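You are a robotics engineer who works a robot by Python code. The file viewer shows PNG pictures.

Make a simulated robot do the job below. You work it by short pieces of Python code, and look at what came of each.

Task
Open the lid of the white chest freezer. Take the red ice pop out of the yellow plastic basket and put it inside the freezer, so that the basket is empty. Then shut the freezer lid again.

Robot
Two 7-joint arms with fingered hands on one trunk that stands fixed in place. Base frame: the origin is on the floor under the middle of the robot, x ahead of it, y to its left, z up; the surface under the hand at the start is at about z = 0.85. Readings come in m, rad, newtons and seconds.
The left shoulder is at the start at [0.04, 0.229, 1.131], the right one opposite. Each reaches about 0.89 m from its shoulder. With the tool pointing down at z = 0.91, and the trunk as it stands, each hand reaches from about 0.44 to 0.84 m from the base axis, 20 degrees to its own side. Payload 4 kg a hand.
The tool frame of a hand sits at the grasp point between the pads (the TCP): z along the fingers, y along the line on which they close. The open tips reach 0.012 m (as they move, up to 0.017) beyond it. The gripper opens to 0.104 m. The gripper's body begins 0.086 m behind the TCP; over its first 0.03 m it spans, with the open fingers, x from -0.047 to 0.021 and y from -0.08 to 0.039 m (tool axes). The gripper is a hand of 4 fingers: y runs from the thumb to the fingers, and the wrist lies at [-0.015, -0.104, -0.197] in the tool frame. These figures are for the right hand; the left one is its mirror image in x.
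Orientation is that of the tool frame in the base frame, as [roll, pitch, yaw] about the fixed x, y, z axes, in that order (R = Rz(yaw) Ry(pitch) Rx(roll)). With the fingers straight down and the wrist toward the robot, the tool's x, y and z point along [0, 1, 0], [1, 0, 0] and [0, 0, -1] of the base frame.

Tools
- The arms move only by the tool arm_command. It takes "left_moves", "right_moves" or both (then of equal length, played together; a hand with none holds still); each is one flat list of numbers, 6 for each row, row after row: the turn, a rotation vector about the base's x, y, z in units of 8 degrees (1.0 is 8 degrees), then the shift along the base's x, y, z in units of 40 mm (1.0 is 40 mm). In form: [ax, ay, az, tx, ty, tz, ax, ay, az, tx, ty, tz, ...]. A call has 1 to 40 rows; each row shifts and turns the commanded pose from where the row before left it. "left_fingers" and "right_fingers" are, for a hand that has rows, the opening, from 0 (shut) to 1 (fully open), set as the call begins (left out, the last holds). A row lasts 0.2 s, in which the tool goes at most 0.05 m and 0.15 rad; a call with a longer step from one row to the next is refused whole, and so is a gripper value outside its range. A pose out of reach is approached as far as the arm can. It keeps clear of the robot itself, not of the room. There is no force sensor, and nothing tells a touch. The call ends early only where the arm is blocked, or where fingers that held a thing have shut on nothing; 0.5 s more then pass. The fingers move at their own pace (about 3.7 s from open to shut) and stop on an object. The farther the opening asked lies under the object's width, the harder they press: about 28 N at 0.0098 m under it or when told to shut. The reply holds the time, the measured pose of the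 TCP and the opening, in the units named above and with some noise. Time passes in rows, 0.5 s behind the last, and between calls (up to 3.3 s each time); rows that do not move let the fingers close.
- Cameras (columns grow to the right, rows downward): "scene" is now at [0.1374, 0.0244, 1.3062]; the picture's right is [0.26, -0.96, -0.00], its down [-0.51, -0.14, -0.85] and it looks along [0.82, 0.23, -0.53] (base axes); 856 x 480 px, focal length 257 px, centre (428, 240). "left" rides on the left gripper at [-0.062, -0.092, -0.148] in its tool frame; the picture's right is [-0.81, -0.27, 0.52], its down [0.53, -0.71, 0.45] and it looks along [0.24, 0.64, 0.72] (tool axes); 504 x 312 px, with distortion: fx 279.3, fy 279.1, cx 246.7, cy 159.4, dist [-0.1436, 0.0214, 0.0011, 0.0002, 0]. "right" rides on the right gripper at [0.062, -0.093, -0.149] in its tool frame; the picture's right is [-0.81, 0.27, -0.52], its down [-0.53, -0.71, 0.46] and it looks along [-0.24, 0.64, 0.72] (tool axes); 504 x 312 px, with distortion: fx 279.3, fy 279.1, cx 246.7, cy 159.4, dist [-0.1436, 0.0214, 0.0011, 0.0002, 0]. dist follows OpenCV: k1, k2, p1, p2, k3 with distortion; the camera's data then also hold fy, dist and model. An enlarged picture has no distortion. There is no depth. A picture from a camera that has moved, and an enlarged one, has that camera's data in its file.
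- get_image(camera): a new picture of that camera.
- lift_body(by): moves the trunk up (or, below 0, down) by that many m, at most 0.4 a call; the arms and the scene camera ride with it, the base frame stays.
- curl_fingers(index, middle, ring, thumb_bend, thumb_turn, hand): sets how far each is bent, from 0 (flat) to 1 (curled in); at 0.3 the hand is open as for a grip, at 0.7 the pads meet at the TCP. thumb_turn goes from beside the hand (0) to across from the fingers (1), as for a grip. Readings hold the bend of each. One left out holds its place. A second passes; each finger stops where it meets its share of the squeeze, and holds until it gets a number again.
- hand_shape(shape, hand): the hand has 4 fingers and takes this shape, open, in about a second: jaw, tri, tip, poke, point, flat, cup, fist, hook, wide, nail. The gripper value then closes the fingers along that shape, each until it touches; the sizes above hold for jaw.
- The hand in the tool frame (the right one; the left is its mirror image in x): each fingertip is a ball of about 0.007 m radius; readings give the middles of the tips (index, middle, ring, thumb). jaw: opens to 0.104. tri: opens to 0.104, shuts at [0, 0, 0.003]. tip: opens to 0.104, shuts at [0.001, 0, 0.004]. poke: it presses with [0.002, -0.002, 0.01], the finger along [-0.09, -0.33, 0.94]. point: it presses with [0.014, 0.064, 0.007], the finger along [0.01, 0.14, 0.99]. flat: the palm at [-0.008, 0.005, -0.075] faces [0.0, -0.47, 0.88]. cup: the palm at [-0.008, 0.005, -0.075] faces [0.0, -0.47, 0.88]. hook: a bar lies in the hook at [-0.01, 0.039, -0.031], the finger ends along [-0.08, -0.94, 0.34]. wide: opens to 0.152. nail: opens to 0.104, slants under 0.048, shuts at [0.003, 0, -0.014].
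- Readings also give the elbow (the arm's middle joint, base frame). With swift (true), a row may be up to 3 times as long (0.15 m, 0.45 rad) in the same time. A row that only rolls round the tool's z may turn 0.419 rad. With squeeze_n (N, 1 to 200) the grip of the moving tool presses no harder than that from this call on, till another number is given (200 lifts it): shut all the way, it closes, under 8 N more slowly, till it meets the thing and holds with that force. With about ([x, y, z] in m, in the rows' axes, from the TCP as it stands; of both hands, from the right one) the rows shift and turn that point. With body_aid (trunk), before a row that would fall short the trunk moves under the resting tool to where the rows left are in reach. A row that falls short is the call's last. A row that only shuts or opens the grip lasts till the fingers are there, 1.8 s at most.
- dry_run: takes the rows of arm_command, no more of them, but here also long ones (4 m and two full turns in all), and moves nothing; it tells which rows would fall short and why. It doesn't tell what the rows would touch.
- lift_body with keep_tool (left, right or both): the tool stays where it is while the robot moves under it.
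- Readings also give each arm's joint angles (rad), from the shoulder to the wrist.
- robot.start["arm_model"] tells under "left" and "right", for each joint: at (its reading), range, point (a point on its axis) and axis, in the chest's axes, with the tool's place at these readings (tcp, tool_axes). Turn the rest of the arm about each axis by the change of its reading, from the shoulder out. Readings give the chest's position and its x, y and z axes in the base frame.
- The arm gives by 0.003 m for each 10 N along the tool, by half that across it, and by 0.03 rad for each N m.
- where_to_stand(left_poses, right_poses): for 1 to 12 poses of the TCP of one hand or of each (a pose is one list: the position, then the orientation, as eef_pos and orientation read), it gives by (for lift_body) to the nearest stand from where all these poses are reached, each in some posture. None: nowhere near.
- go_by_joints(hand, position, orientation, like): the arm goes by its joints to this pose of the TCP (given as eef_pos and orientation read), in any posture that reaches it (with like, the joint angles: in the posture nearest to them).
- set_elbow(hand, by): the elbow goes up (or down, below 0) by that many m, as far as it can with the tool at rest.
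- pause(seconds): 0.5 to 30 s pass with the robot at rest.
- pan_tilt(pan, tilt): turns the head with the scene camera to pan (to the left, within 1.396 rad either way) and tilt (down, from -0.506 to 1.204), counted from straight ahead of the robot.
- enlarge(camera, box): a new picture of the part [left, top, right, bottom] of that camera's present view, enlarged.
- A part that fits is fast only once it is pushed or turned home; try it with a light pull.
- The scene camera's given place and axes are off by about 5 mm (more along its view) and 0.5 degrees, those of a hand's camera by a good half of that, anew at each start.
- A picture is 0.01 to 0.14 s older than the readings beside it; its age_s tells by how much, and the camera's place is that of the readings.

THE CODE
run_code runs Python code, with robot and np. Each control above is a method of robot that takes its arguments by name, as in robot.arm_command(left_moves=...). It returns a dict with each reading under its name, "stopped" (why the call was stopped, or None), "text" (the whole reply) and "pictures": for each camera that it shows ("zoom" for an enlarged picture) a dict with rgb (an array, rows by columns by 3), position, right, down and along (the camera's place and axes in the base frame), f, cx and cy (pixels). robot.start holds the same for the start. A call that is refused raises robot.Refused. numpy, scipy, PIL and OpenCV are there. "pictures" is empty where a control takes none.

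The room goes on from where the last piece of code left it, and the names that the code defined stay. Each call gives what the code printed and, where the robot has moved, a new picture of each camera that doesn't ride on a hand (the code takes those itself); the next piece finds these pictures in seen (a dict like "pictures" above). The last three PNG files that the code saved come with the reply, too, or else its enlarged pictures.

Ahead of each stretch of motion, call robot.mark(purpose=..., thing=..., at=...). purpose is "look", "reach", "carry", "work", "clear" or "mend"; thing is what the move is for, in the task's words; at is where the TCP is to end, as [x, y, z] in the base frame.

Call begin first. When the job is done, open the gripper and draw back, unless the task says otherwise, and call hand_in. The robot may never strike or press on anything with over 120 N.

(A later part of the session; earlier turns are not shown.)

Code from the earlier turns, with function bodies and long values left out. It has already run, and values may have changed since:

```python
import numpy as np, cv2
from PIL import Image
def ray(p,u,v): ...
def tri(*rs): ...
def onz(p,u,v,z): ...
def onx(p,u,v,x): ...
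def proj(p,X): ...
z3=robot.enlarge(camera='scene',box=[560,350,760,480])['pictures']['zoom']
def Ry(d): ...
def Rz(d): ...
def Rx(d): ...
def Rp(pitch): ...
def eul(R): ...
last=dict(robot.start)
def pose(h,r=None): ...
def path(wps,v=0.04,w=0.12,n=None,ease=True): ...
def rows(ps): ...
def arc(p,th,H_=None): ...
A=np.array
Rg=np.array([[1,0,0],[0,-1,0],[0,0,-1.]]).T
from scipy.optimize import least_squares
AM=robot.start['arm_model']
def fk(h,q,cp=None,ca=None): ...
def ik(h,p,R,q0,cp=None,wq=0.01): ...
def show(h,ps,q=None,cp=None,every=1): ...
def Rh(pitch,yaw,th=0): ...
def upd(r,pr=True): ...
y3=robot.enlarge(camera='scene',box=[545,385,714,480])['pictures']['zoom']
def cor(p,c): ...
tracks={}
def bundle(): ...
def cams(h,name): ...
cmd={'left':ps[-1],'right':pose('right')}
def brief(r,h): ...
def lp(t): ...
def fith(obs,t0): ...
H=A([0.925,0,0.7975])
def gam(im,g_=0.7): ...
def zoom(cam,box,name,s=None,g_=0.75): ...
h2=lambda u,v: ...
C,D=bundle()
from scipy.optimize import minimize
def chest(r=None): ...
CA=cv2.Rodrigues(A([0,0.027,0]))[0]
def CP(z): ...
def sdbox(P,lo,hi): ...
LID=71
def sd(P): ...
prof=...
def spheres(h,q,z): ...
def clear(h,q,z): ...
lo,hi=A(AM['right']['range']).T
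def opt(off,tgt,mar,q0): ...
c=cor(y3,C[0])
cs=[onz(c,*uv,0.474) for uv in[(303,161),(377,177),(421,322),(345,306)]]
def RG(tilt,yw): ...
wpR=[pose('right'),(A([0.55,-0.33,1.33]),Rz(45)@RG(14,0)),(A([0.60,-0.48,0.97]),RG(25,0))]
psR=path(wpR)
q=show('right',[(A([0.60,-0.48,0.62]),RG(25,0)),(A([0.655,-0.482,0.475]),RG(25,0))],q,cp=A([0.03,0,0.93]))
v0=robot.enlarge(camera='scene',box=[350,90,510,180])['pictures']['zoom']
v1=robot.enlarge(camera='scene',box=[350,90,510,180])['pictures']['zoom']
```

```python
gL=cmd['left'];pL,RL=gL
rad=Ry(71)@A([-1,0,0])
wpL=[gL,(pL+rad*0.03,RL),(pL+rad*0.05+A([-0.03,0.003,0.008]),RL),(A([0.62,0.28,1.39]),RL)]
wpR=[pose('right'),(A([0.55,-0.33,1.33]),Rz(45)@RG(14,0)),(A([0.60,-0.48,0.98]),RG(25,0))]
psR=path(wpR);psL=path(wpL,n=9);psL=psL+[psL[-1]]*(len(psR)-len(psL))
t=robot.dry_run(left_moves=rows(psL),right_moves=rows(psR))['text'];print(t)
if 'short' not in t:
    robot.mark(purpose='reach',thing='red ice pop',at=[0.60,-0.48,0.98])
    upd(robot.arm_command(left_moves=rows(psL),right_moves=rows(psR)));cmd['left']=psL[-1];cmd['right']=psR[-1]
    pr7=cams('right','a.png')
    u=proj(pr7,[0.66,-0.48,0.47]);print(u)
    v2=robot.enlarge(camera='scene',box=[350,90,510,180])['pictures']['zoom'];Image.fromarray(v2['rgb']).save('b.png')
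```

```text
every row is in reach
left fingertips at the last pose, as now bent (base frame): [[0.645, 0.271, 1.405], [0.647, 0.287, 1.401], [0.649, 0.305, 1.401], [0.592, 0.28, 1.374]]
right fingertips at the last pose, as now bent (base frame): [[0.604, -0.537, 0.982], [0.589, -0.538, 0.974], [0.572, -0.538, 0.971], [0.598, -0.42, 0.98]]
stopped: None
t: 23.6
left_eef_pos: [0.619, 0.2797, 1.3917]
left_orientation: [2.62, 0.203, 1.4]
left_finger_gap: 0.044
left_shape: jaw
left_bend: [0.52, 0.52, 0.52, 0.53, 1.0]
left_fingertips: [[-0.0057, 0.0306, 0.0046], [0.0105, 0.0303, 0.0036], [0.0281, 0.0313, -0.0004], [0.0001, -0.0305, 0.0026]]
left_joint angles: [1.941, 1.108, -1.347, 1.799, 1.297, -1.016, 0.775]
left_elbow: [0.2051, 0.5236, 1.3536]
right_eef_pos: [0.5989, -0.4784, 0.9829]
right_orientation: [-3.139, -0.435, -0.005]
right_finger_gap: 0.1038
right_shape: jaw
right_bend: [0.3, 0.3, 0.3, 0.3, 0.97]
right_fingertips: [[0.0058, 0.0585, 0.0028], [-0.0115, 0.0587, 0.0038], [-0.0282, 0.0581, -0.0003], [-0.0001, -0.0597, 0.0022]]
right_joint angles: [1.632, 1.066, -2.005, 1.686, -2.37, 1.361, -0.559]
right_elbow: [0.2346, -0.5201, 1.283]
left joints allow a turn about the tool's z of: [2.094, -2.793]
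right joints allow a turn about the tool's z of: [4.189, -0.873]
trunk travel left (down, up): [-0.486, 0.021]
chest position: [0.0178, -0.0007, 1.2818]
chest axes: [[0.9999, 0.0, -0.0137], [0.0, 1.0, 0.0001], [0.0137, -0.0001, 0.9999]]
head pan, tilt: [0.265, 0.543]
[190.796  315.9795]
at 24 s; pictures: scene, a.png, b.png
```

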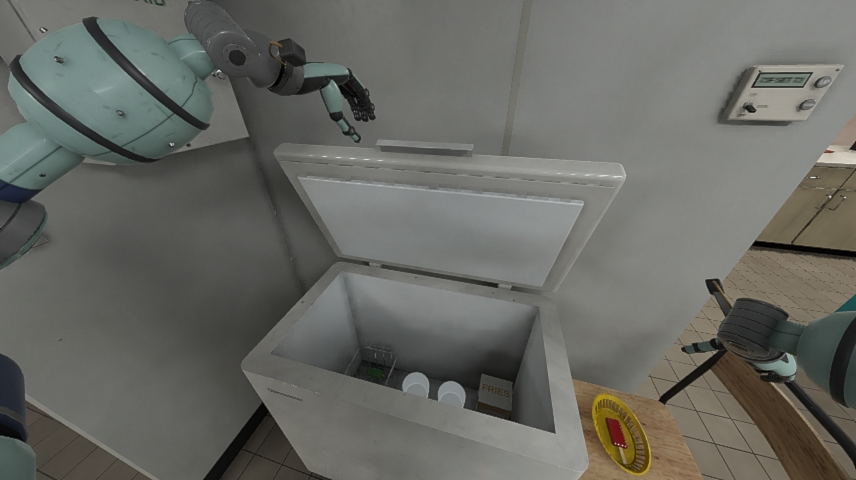

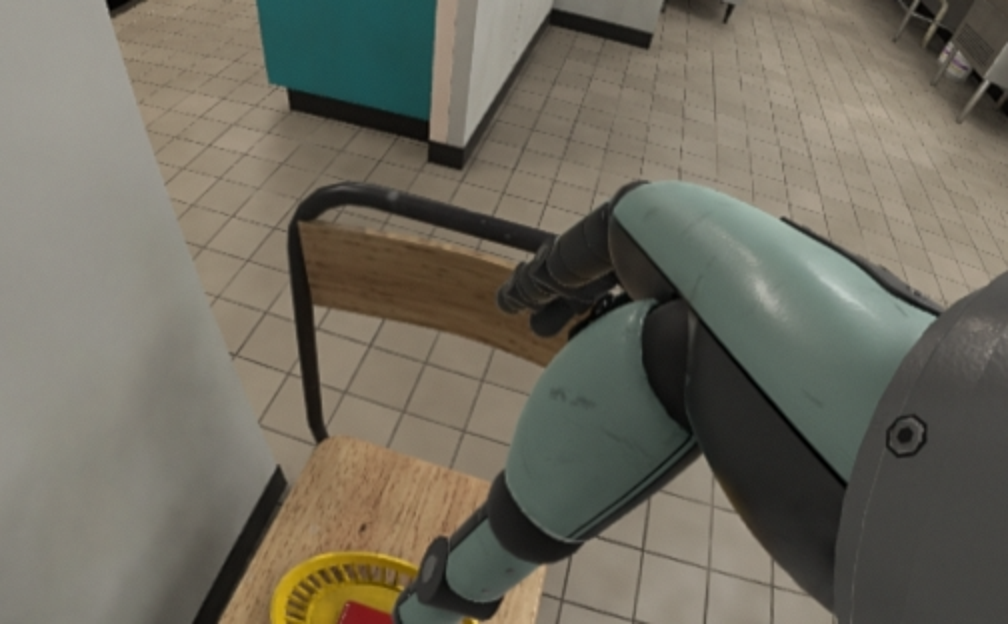

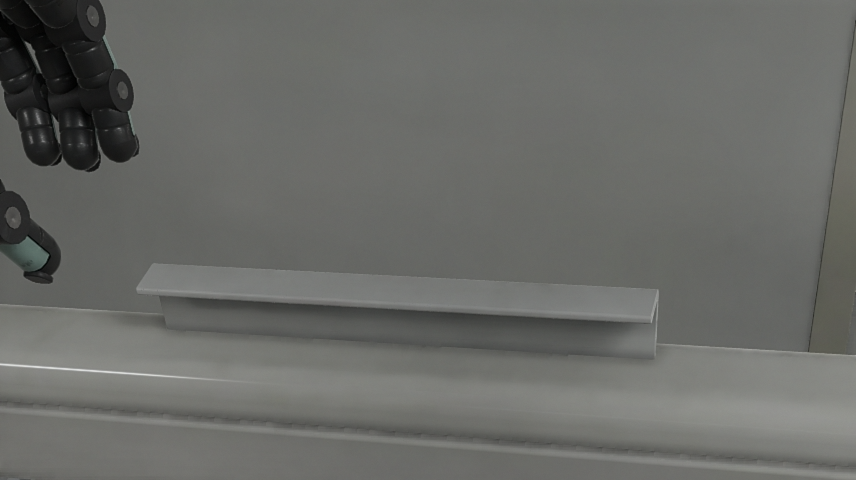

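```python
e1=zoom('right',[110,225,250,312],'a.png')
robot.mark(purpose='reach',thing='red ice pop',at=[0.595,-0.48,0.62])
upd(robot.lift_body(by=-0.36))
pr8=cams('right','b.png')
u=proj(pr8,[0.66,-0.48,0.47]);print(u)
e2=zoom('right',[int(u[0]-110),175,int(u[0]+110),312],'c.png')
```

```text
a.png (504, 313) 2
stopped: None
t: 28.6
left_eef_pos: [0.6175, 0.2796, 1.0314]
left_orientation: [2.62, 0.203, 1.4]
left_finger_gap: 0.044
left_shape: jaw
left_bend: [0.52, 0.52, 0.52, 0.53, 1.0]
left_fingertips: [[-0.0057, 0.0306, 0.0046], [0.0105, 0.0303, 0.0036], [0.0281, 0.0313, -0.0004], [0.0001, -0.0305, 0.0026]]
left_joint angles: [1.958, 1.1, -1.372, 1.782, 1.306, -1.004, 0.77]
left_elbow: [0.2082, 0.5231, 0.9961]
right_eef_pos: [0.5986, -0.4785, 0.6239]
right_orientation: [-3.141, -0.435, -0.004]
right_finger_gap: 0.1038
right_shape: jaw
right_bend: [0.3, 0.3, 0.3, 0.3, 0.97]
right_fingertips: [[0.0058, 0.0585, 0.0028], [-0.0115, 0.0587, 0.0038], [-0.0282, 0.0581, -0.0003], [-0.0001, -0.0597, 0.0022]]
right_joint angles: [1.646, 1.056, -2.019, 1.672, -2.358, 1.354, -0.562]
right_elbow: [0.2339, -0.5122, 0.9202]
trunk travel left (down, up): [-0.126, 0.381]
chest position: [0.0119, 0.0, 0.9207]
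chest axes: [[0.9999, 0.0, -0.0136], [0.0, 1.0, 0.0], [0.0136, 0.0, 0.9999]]
head pan, tilt: [0.265, 0.543]
[176.989  261.6008]
c.png (504, 313) 2
at 29 s; pictures: scene, a.png, b.png, c.png
```

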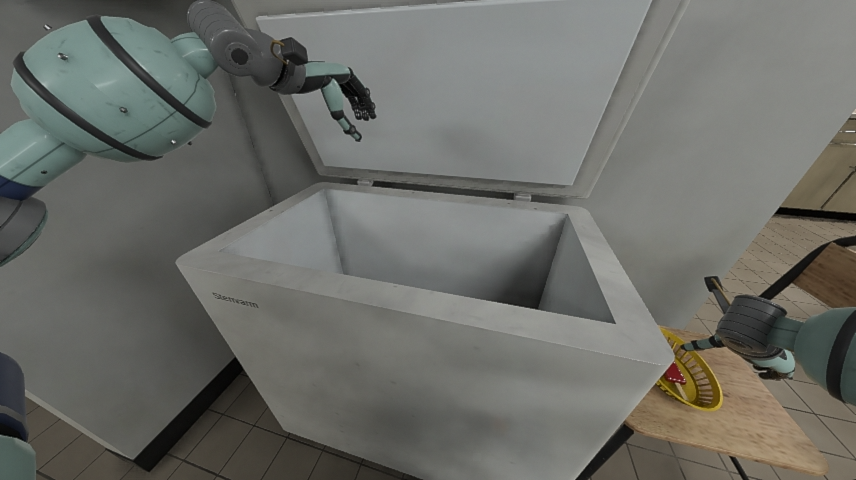

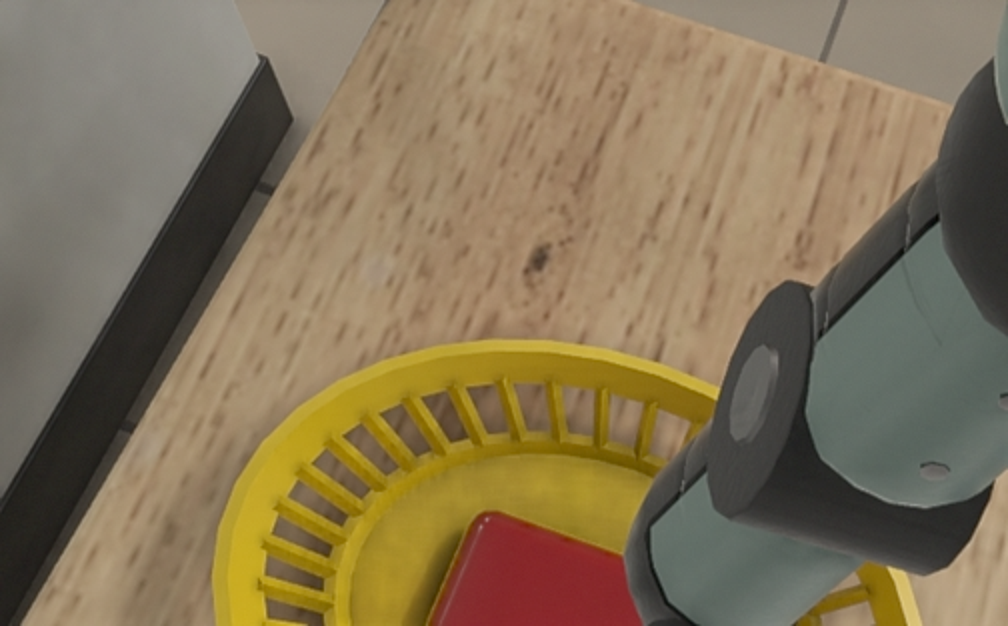

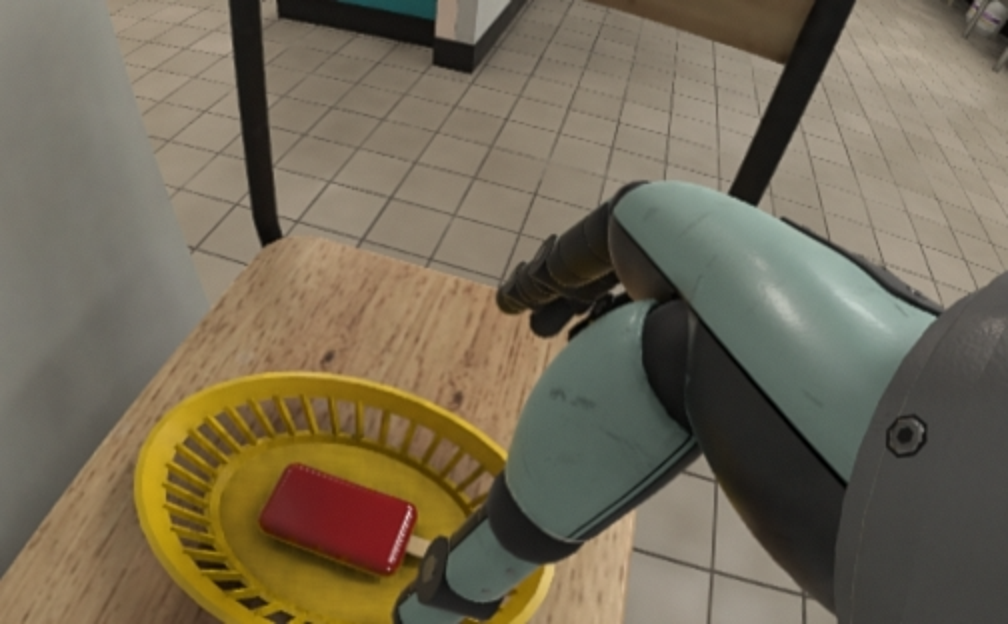

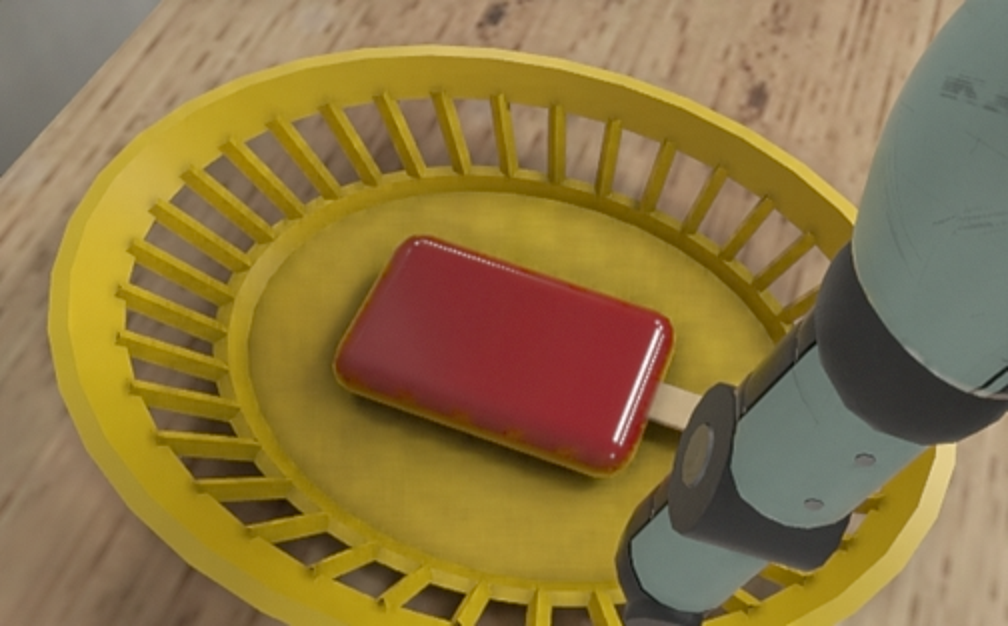

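```python
e3=zoom('scene',[630,330,773,410],'c.png')
tracks['knot1']+=[(2,e1,h2(538,258)),(2,e2,h2(494,14))]
tracks['knot2']+=[(2,e2,h2(759,96))]
C,D=bundle()
def redmask(z):
    im=z['rgb'].astype(int);r_,g_,b_=im[...,0],im[...,1],im[...,2]
    m=((g_<0.6*r_)&(r_>40)&(b_<0.7*r_)).astype(np.uint8)
    m=cv2.morphologyEx(m,cv2.MORPH_OPEN,np.ones((3,3)))
    n,l,st,_=cv2.connectedComponentsWithStats(m);k=1+np.argmax(st[1:,4]);return (l==k).astype(np.uint8)
views=[]
for cam,z,angs in((0,y3,range(0,360,15)),(2,e2,range(0,360,15)),(0,z3,range(-75,91,15)),(2,e1,range(210,286,15))):
    m=redmask(z);pts=np.argwhere(m)[:,::-1]+0.5;views.append((cor(z,C[cam]),pts,np.radians(list(angs))))
def popc(x):
    cx,cy,cz,yw,a,b,c_,r_=x
    return [A([cx,cy,cz])+Rz(yw)@A([i*(a-r_),j*(b-r_),k*(c_-r_)]) for i in(-1,1) for j in(-1,1) for k in(-1,1)],r_
rng=np.random.default_rng(0);sph=rng.normal(size=(300,3));sph/=np.linalg.norm(sph,axis=1)[:,None]
def projN(p,X):
    d=X-p['position'];z=d@p['along'];return np.c_[p['cx']+p['f']*(d@p['right'])/z,p['cy']+p.get('fy',p['f'])*(d@p['down'])/z]
def f(x):
    cs,r_=popc(x);X=np.vstack([c+r_*sph for c in cs]);res=[]
    for c,pts,an in views:
        U=projN(c,X);dd=np.c_[np.cos(an),np.sin(an)]
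        res+=list(((U@dd.T).max(0)-(pts@dd.T).max(0)-0.7)*((x[:3]-c['position'])@c['along'])/c['f']*1000)
    return res
s=least_squares(f,[0.668,-0.48,0.468,0,0.043,0.023,0.008,0.006],x_scale=[.001]*3+[1]+[.001]*4);print(s.x,np.abs(s.fun).max(),np.std(s.fun));POP=s.x
cs,r_=popc(s.x);X=np.vstack([c+r_*sph for c in cs])
for (c,pts,an),n in zip(views[:2],'ab'):
    im=cv2.resize(gam(c['rgb']),None,fx=2,fy=2);hull=cv2.convexHull((projN(c,X)*2).astype(np.int32));cv2.polylines(im,[hull],True,(0,255,255),1);Image.fromarray(im).save(n+'.png')
```

```text
c.png (856, 480) 1
cost 3.458975242444244 237
[[ 0.0035 -0.0021 -0.0109  0.0014  0.0043  0.0011]
 [ 0.0009 -0.0022  0.0016  0.0035  0.0007 -0.0026]
 [ 0.0002  0.     -0.0002  0.0013 -0.001   0.0025]]
s0 [0.8706 0.1299 0.8507]
s1 [0.7536 0.1319 0.8507]
s2 [0.6403 0.1233 0.8507]
s3 [0.6285 0.1653 0.8507]
s5 [0.5242 0.2833 0.8508]
s6 [0.4706 0.1628 0.8507]
s7 [0.7893 0.4365 0.8507]
s8 [0.5426 0.3568 0.8507]
s9 [ 0.4184 -0.065   0.8507]
hbr [0.3967 0.0797 0.8317]
hfr [0.3642 0.0794 0.8294]
hlr [0.3645 0.0793 0.8072]
hfl [0.3638 0.3179 0.8312]
knot1 [ 0.7288 -0.5868  0.4586]
knot2 [ 0.6324 -0.5879  0.4572]
popFL [ 0.71   -0.4621  0.4703]
stick [ 0.5857 -0.486   0.468 ]
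fBL [ 0.8255 -0.0399  0.364 ]
fBR [ 0.8224 -0.1686  0.3622]
fFL [ 0.705  -0.0349  0.3655]
fFR [ 0.7004 -0.1645  0.3663]
rimBR [ 0.8597 -0.1906  0.7849]
rimspot [ 0.8696 -0.1063  0.7855]
gstick [0.8038 0.3989 0.179 ]
[ 0.6691 -0.48    0.4708  0.7481  0.0417  0.0214  0.0086  0.007 ] 0.8655219868189169 0.38803642956188134
at 29 s; pictures: c.png, a.png, b.png
```

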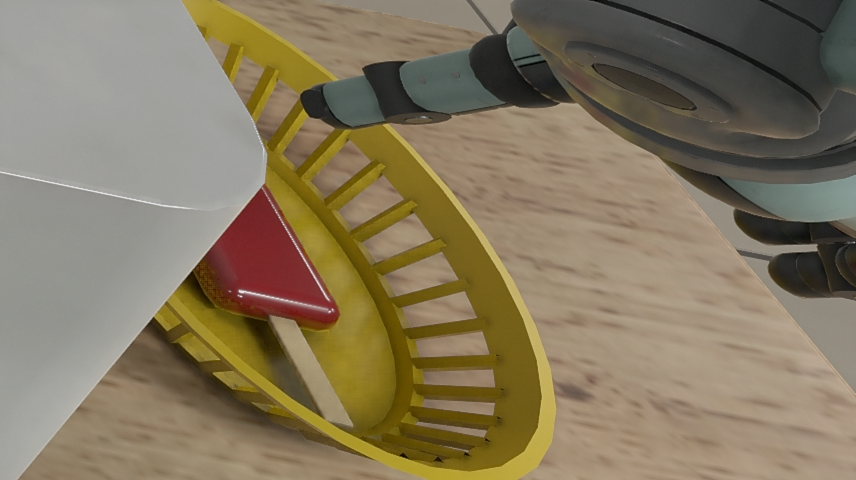

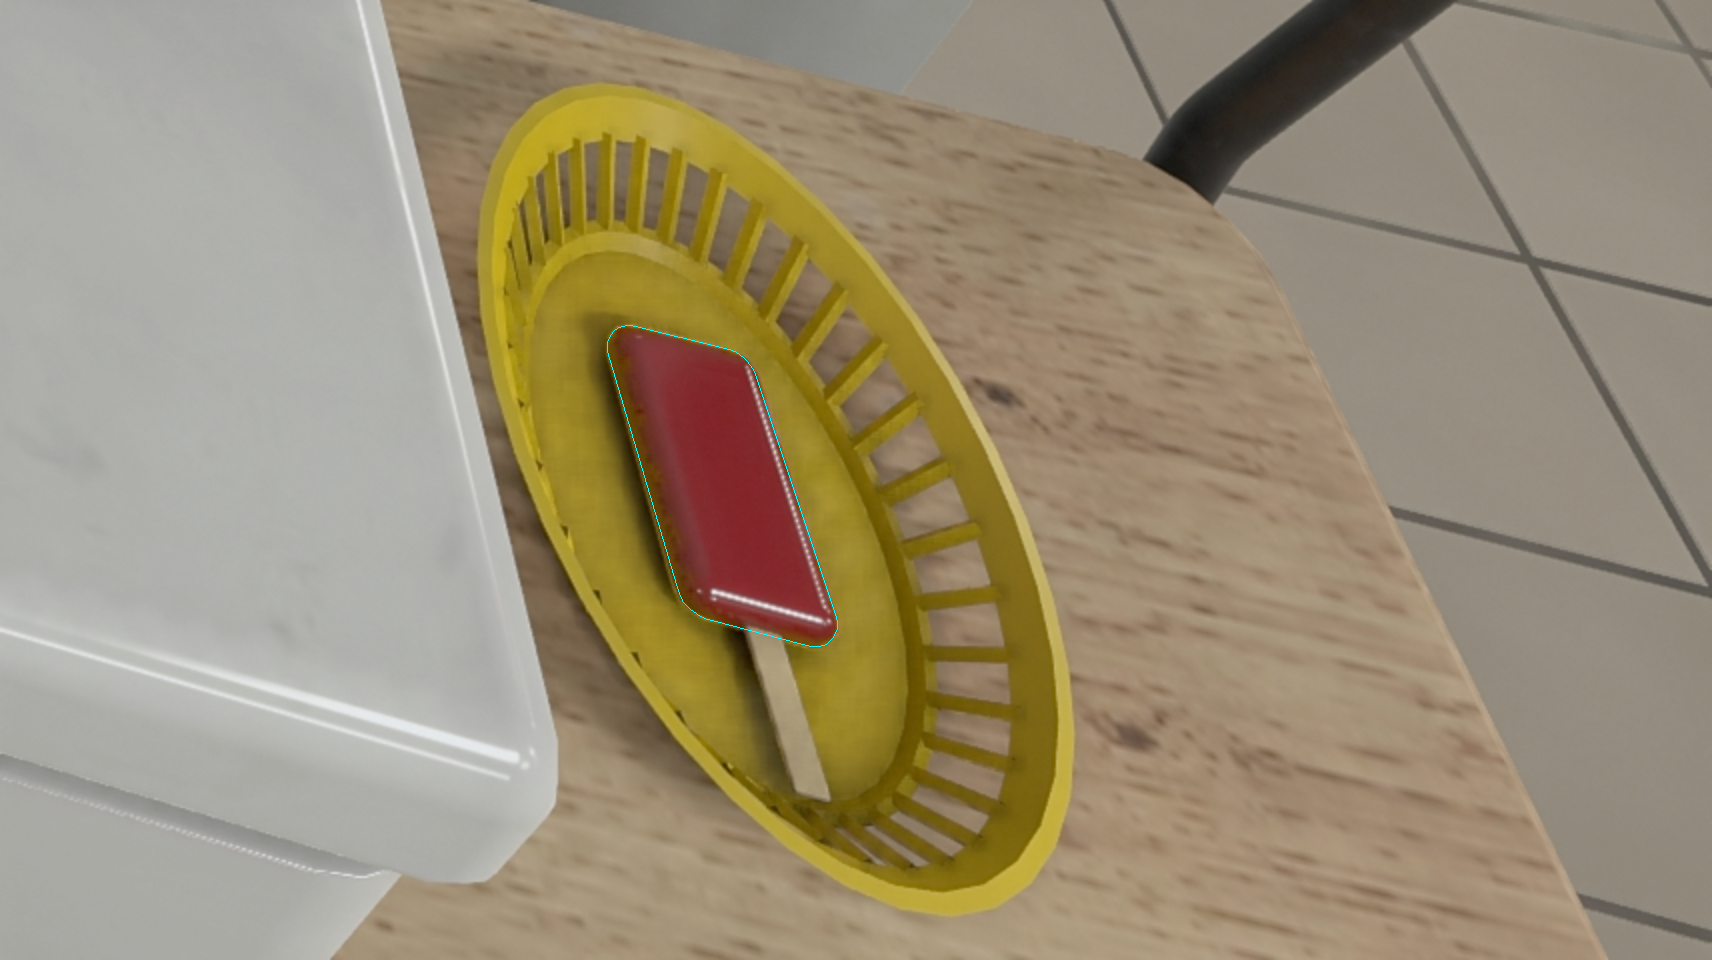

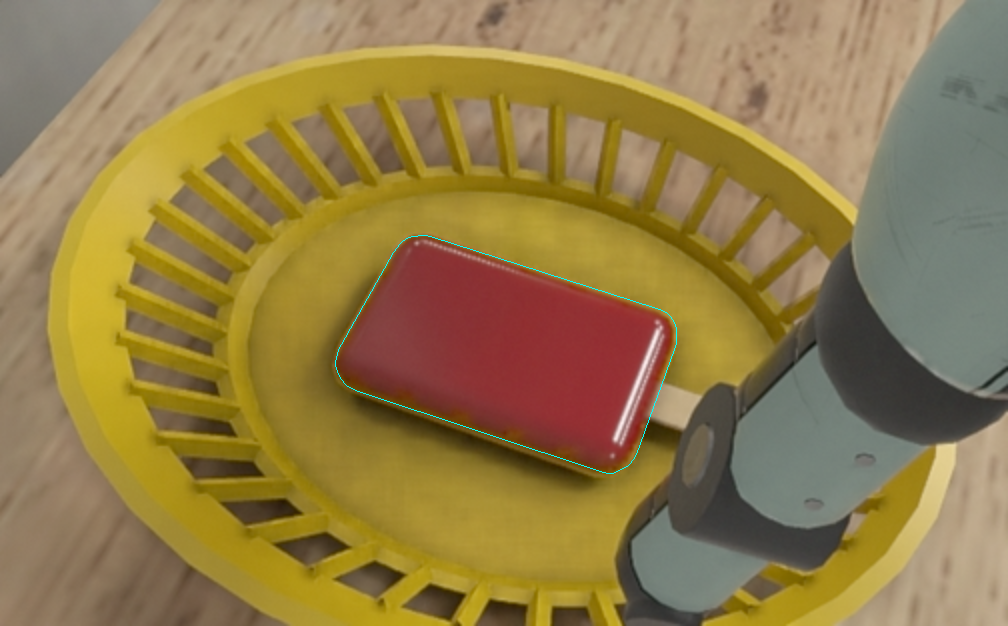

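```python
c=cor(e2,C[2])
print('floor outline',[onz(c,*h2(*uv),0.46)[:2].round(3).tolist() for uv in[(248,340),(330,222),(470,193),(600,212),(700,262),(775,335),(620,592),(520,582),(400,545),(300,460)]])
print('rim',[onz(c,*h2(*uv),0.5)[:2].round(3).tolist() for uv in[(70,300),(440,58),(700,105),(850,220),(935,470),(250,600)]])
robot.mark(purpose='reach',thing='red ice pop',at=[0.645,-0.48,0.473])
brief(robot.hand_shape(shape='tip',hand='right'),'right')
pr9=cams('right','a.png')
e4=zoom('scene',[640,290,856,411],'b.png')
```

```text
floor outline [[0.74, -0.463], [0.738, -0.501], [0.705, -0.523], [0.665, -0.53], [0.631, -0.525], [0.602, -0.511], [0.62, -0.437], [0.644, -0.431], [0.676, -0.43], [0.71, -0.44]]
rim [[0.766, -0.449], [0.719, -0.542], [0.642, -0.553], [0.591, -0.532], [0.555, -0.476], [0.69, -0.406]]
stopped: None t 29.5 chest [0.0119, 0.0, 0.9207]
  right_eef_pos [0.5984, -0.4787, 0.6236]
  right_orientation [-3.141, -0.435, -0.004]
  right_finger_gap 0.098
  right_shape tip
  right_bend [0.31, 0.9, 0.92, 0.3, 0.97]
  right_fingertips [[0.0, 0.0579, 0.002], [-0.0092, -0.0045, -0.042], [-0.0252, -0.0068, -0.0513], [-0.0001, -0.0597, 0.0022]]
  right_joint angles [1.646, 1.056, -2.019, 1.672, -2.36, 1.354, -0.562]
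  right_elbow [0.2339, -0.5122, 0.9202]
b.png (856, 480) 1
at 31 s; pictures: scene, a.png, b.png
```

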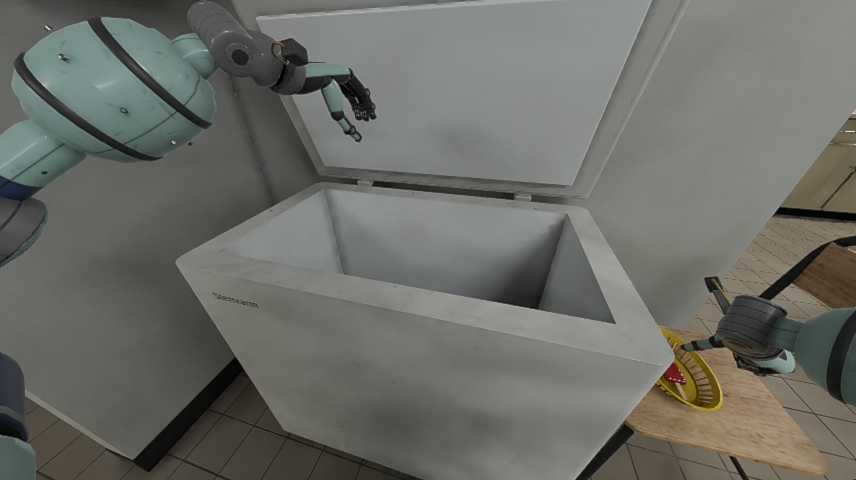

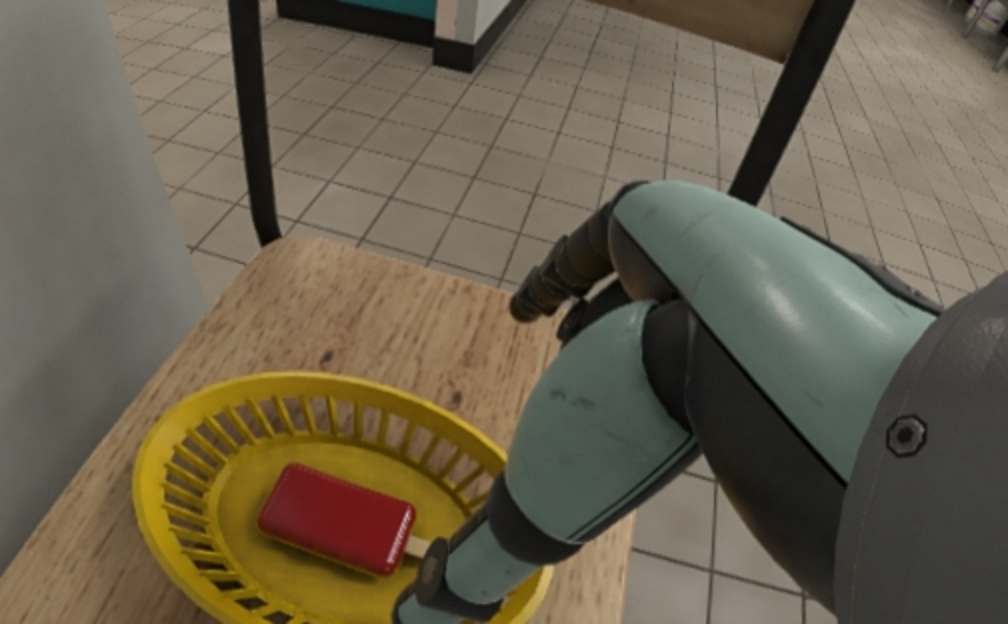

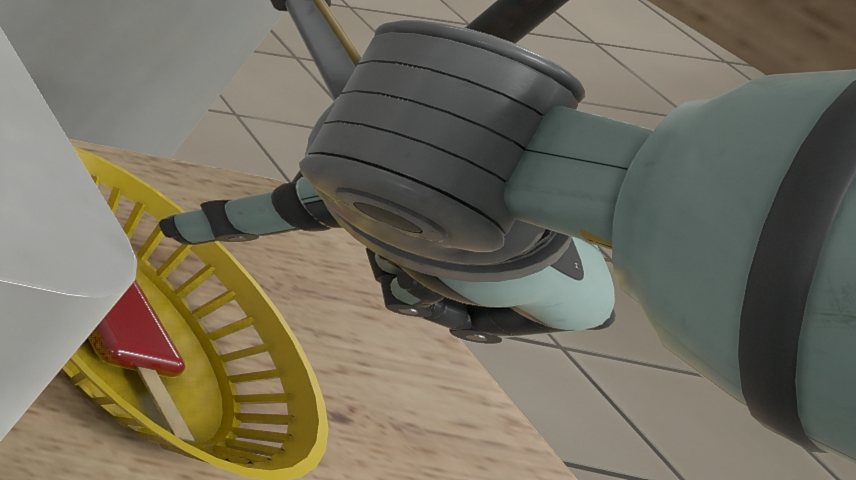

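```python
tau=22;ua=A([np.cos(np.radians(tau)),0,np.sin(np.radians(tau))])
print(chest())
for tgt in([0.56,-0.09],[0.58,-0.09],[0.75,-0.09]):
  for q0 in ([1.5,0,-2.4,0.7,-1.5,0.9,-2.5],[1.5,0,-2.4,0.7,-2.0,0.9,-0.6],[1.5,0,-2.4,0.7,-1.5,0.9,-1.5]):
    x=opt(ua*0.045,tgt,0.018,A(q0));P,T,_=fk('right',x[:7],CP(x[7]),CA);print('  pop axis',(T@ua).round(2),'tip',(P+T@ua*0.068).round(3))
gR=A([0.644,-0.4803,0.4735]);RGf=RG(tau,0.7)
ps=path([pose('right'),(gR+A([-0.008,0,0.04]),RGf),(gR,RGf)],v=0.025)
print(robot.dry_run(right_moves=rows(ps))['text'])
```

```text
(array([ 0.0272, -0.0005,  0.9197,  0.0011,  0.027 , -0.0008]), np.float64(0.0005339601808970794))
True pt [ 0.56   -0.09    0.5067] q [ 1.52 -0.03 -2.45  0.85 -1.25  1.11 -2.56  0.97] el [ 0.393 -0.201  0.924] wr [ 0.61  -0.056  0.744] 
  tcp [ 0.5798 -0.1214  0.5321] axes [[-0.25, 0.91, -0.32], [0.79, 0.01, -0.61], [-0.55, -0.4, -0.73]]
  pop axis [-0.44  0.7  -0.57] tip [ 0.55  -0.074  0.494]
True pt [ 0.56   -0.09    0.5566] q [ 0.82 -0.16 -1.34  0.15 -2.29  1.1  -1.16  1.24] el [ 0.306 -0.146  1.01 ] wr [ 0.533 -0.08   0.8  ] 
  tcp [ 0.5215 -0.1004  0.5774] axes [[0.99, 0.1, -0.13], [0.04, -0.92, -0.39], [-0.16, 0.37, -0.91]]
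  pop axis [ 0.86  0.23 -0.46] tip [ 0.58  -0.085  0.546]
True pt [ 0.56   -0.09    0.5067] q [ 1.52 -0.03 -2.45  0.84 -1.23  1.26 -2.07  0.97] el [ 0.393 -0.2    0.924] wr [ 0.61  -0.057  0.744] 
  tcp [ 0.561  -0.1238  0.5365] axes [[0.24, 0.88, -0.41], [0.72, -0.45, -0.53], [-0.65, -0.17, -0.74]]
  pop axis [-0.02  0.75 -0.66] tip [ 0.559 -0.073  0.492]
True pt [ 0.58   -0.09    0.5034] q [ 1.52 -0.03 -2.45  0.84 -1.32  1.05 -2.54  0.97] el [ 0.392 -0.2    0.924] wr [ 0.61  -0.057  0.744] 
  tcp [ 0.599  -0.1208  0.53  ] axes [[-0.26, 0.91, -0.33], [0.84, 0.04, -0.55], [-0.48, -0.42, -0.77]]
  pop axis [-0.42  0.68 -0.59] tip [ 0.57  -0.074  0.49 ]
True pt [ 0.58   -0.09    0.5083] q [ 1.69 -0.01 -2.45  0.95  1.92 -1.21  0.77  0.89] el [ 0.394 -0.205  0.907] wr [ 0.619 -0.05   0.747] 
  tcp [ 0.5926 -0.1225  0.5367] axes [[-0.08, 0.92, -0.38], [0.82, -0.16, -0.54], [-0.56, -0.35, -0.75]]
  pop axis [-0.28  0.72 -0.63] tip [ 0.574 -0.073  0.494]
True pt [ 0.58   -0.09    0.5034] q [ 1.52 -0.03 -2.45  0.84 -1.28  1.21 -2.01  0.97] el [ 0.392 -0.2    0.924] wr [ 0.61  -0.057  0.744] 
  tcp [ 0.578  -0.1237  0.5331] axes [[0.28, 0.87, -0.39], [0.76, -0.46, -0.47], [-0.59, -0.16, -0.79]]
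  pop axis [ 0.04  0.75 -0.66] tip [ 0.581 -0.073  0.488]
True pt [ 0.75   -0.09    0.5195] q [ 1.51 -0.1  -2.45  0.59 -1.74  0.77 -2.46  0.92] el [ 0.388 -0.176  0.874] wr [ 0.647 -0.053  0.739] 
  tcp [ 0.7583 -0.1163  0.5551] axes [[-0.23, 0.83, -0.5], [0.97, 0.23, -0.06], [0.07, -0.5, -0.86]]
  pop axis [-0.18  0.58 -0.79] tip [ 0.746 -0.077  0.501]
True pt [ 0.75   -0.09    0.5195] q [ 1.51 -0.1  -2.45  0.59 -1.32  1.11 -0.9   0.92] el [ 0.388 -0.176  0.874] wr [ 0.647 -0.054  0.739] 
  tcp [ 0.7068 -0.0993  0.528 ] axes [[0.98, 0.12, 0.18], [0.16, -0.96, -0.24], [0.14, 0.27, -0.95]]
  pop axis [ 0.96  0.21 -0.19] tip [ 0.772 -0.085  0.515]
True pt [ 0.75   -0.09    0.5195] q [ 1.51 -0.1  -2.45  0.59 -1.6   1.01 -1.65  0.92] el [ 0.388 -0.176  0.874] wr [ 0.647 -0.054  0.739] 
  tcp [ 0.7274 -0.1221  0.5415] axes [[0.57, 0.81, -0.13], [0.82, -0.57, 0.0], [-0.07, -0.1, -0.99]]
  pop axis [ 0.5   0.71 -0.49] tip [ 0.762 -0.074  0.508]
every row is in reach
right fingertips at the last pose, as now bent (base frame): [[0.645, -0.537, 0.472], [0.617, -0.476, 0.514], [0.599, -0.473, 0.517], [0.643, -0.419, 0.472]]
at 33 s; pictures: scene
```

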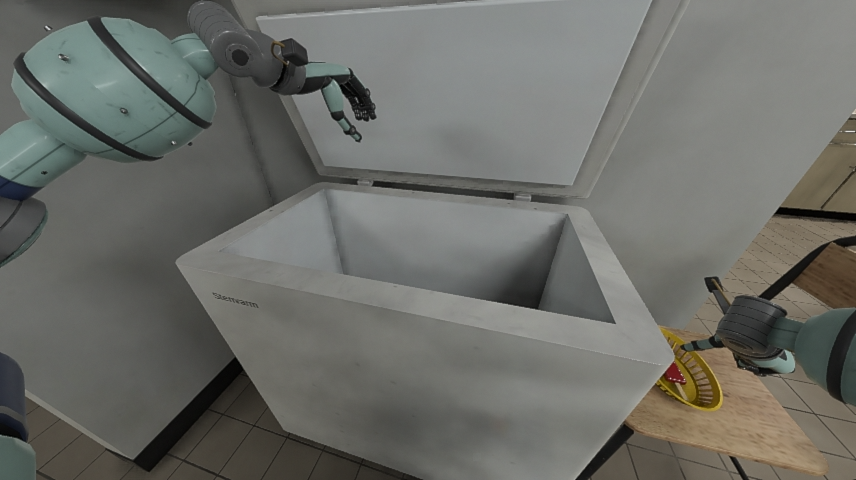

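```python
tau=18
gR=A([0.653,-0.4802,0.4742]);RGf=RG(tau,0.7)
ps=path([pose('right'),(gR+A([-0.008,0,0.045]),RGf),(gR,RGf)],v=0.02)
t=robot.dry_run(right_moves=rows(ps))['text'];print(len(ps),t)
if 'short' not in t:
    robot.mark(purpose='reach',thing='red ice pop',at=gR.tolist())
    brief(robot.arm_command(right_moves=rows(ps),right_fingers=0.6),'right');cmd['right']=ps[-1]
    p,R=pose('right');print([p+R@A(f) for f in last['right_fingertips']])
    pr10=cams('right','a.png')
    e5=zoom('scene',[630,320,790,410],'b.png')
    e6=zoom('right',[150,150,330,262],'c.png')
```

```text
12 every row is in reach
right fingertips at the last pose, as now bent (base frame): [[0.654, -0.537, 0.473], [0.629, -0.475, 0.517], [0.611, -0.473, 0.52], [0.652, -0.419, 0.473]]
stopped: None t 38.6 chest [0.0119, 0.0, 0.9207]
  right_eef_pos [0.6527, -0.4795, 0.4738]
  right_orientation [3.134, -0.317, 0.015]
  right_finger_gap 0.0613
  right_shape tip
  right_bend [0.46, 0.93, 0.95, 0.47, 1.0]
  right_fingertips [[-0.0003, 0.0382, 0.0043], [-0.0091, -0.004, -0.0464], [-0.0248, -0.0068, -0.0553], [0.0006, -0.0391, 0.0035]]
  right_joint angles [1.328, 0.703, -2.009, 1.038, -2.264, 1.077, -0.681]
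  right_elbow [0.3081, -0.432, 0.8406]
  right joints allow a turn about the tool's z of [0.524, -0.873]
[array([ 0.6542, -0.5177,  0.4699]), array([ 0.6295, -0.4755,  0.515 ]), array([ 0.6118, -0.4729,  0.5186]), array([ 0.6539, -0.4404,  0.4704])]
b.png (856, 480) 1
c.png (504, 313) 2
at 39 s; pictures: scene, a.png, b.png, c.png
```

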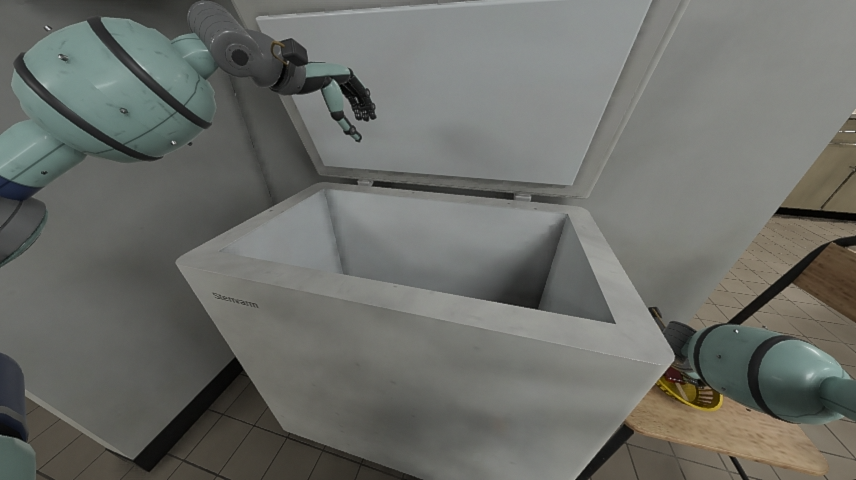

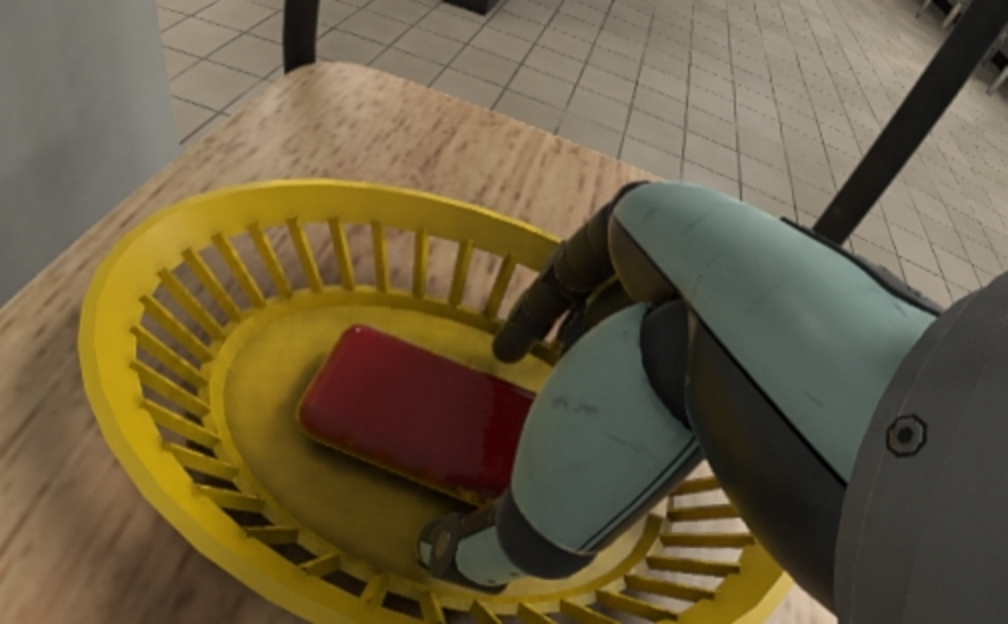

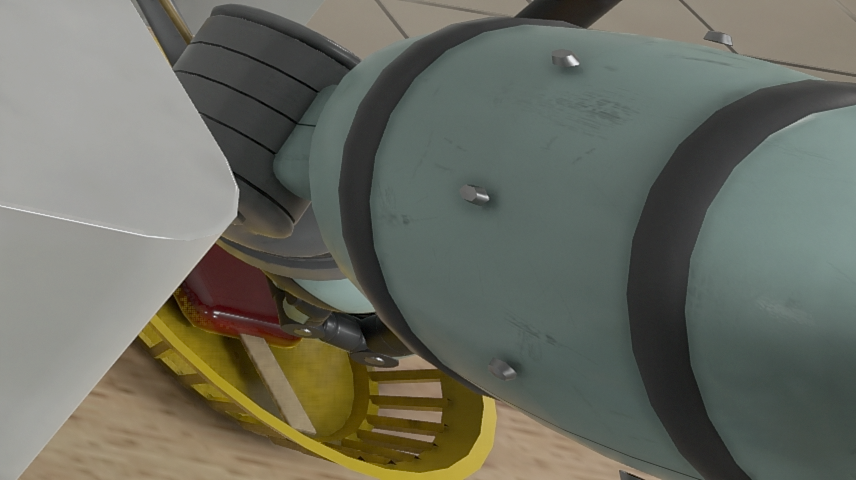

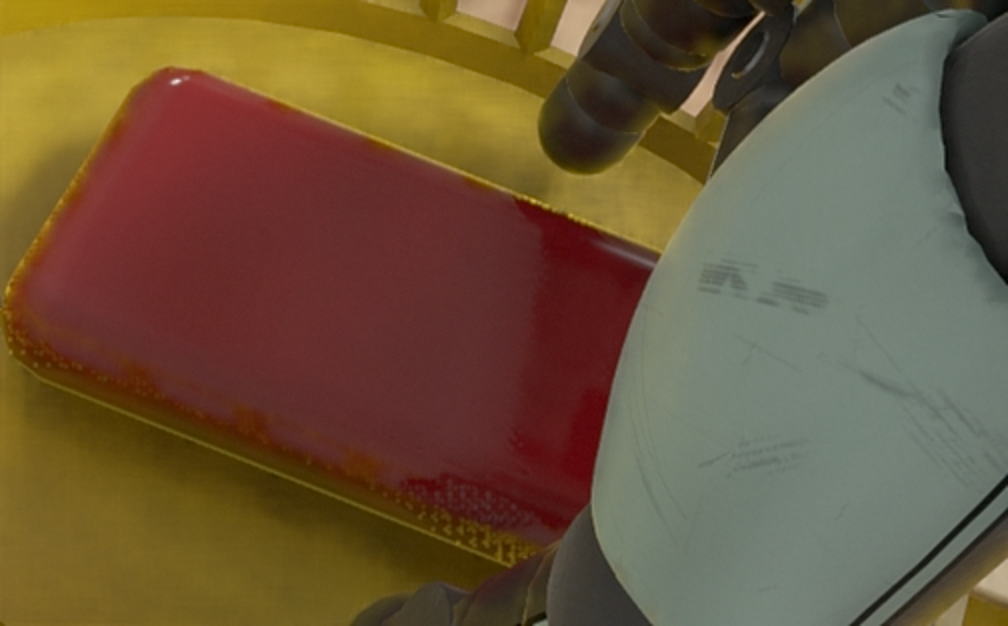

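```python
c=cor(e6,C[2]);x=POP.copy();x[2]=0.470;x[5]=0.022;x[6]=0.0095
cs,r_=popc(x);X=np.vstack([c_+r_*sph for c_ in cs])
im=cv2.resize(gam(c['rgb']),None,fx=2,fy=2);cv2.polylines(im,[cv2.convexHull((projN(c,X)*2).astype(np.int32))],True,(0,255,255),1)
p,R=pose('right');cv2.polylines(im,[cv2.convexHull((projN(c,p+R@A(last['right_fingertips'][0])+0.007*sph)*2).astype(np.int32))],True,(0,255,0),1)
Image.fromarray(im).save('a.png')
print(tri(ray(c,*h2(168,68)),ray(cor(e2,C[2]),*h2(415,236)),ray(cor(e1,C[2]),*h2(483,512))))
```

```text
(array([ 0.7091, -0.4996,  0.4718]), [0.0014, 0.001, 0.001])
at 39 s; pictures: a.png
```

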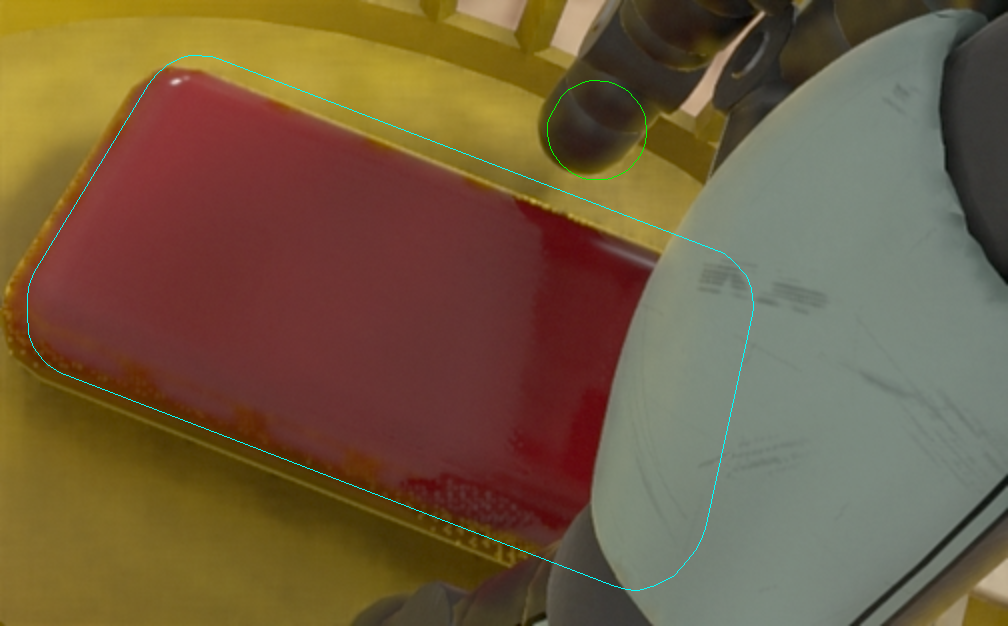

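```python
def mk(cam,z,angs):
    m=redmask(z);return (cor(z,C[cam]),np.argwhere(m)[:,::-1]+0.5,np.radians(list(angs)))
v6=mk(2,e6,range(120,286,15))
allv=list(views)
for vs in([allv[1],v6],[allv[1],allv[3],v6],allv+[v6]):
    views=vs
    s=least_squares(f,POP,x_scale=[.001]*3+[1]+[.001]*4);print(s.x,np.std(s.fun))
views=allv
# slat feet, seen in both hand pictures
for a,b in(((462,172),(348,288)),((509,175),(383,291)),((555,182),(418,296))):
    print(tri(ray(cor(e2,C[2]),*h2(*a)),ray(cor(pr10,C[2]),*h2(*b))))
```

```text
[ 0.6724 -0.4832  0.4597  0.3512  0.0431  0.0224  0.0098  0.0078] 0.34605310776353854
[ 0.6707 -0.4806  0.4659  1.2611  0.0423  0.0216  0.0108  0.0081] 0.7948003004250473
[ 0.67   -0.4804  0.4691  1.1267  0.0422  0.0218  0.0088  0.0077] 0.845014251895877
(array([ 0.7264, -0.5409,  0.434 ]), [0.0065, 0.0065])
(array([ 0.7109, -0.5447,  0.4359]), [0.0067, 0.0067])
(array([ 0.6949, -0.5467,  0.4389]), [0.0069, 0.0069])
at 39 s; pictures: none, as the robot has not moved
```

```python
gR2=gR+A([0.002,0.0005,-0.004])
robot.mark(purpose='reach',thing='red ice pop',at=gR2.tolist())
brief(robot.arm_command(right_moves=rows([cmd['right'],(gR2,RGf)])+[0]*24,right_fingers=0.0,squeeze_n=12),'right');cmd['right']=(gR2,RGf)
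pr11=cams('right','a.png')
e7=zoom('scene',[630,320,790,410],'b.png')
e8=zoom('right',[130,150,330,275],'c.png')
```

```text
stopped: None t 40.1 chest [0.0119, 0.0, 0.9207]
  right_eef_pos [0.655, -0.4788, 0.4699]
  right_orientation [3.136, -0.317, 0.014]
  right_finger_gap 0.0402
  right_shape tip
  right_bend [0.56, 0.95, 0.97, 0.53, 1.0]
  right_fingertips [[-0.0001, 0.0255, 0.0044], [-0.0092, -0.0038, -0.0508], [-0.0252, -0.0062, -0.0577], [0.0003, -0.0292, 0.0031]]
  right_joint angles [1.319, 0.693, -2.007, 1.014, -2.258, 1.065, -0.688]
  right_elbow [0.3078, -0.4275, 0.8377]
  right joints allow a turn about the tool's z of [0.524, -0.873]
b.png (856, 480) 1
c.png (504, 313) 2
at 40 s; pictures: scene, a.png, b.png, c.png
```

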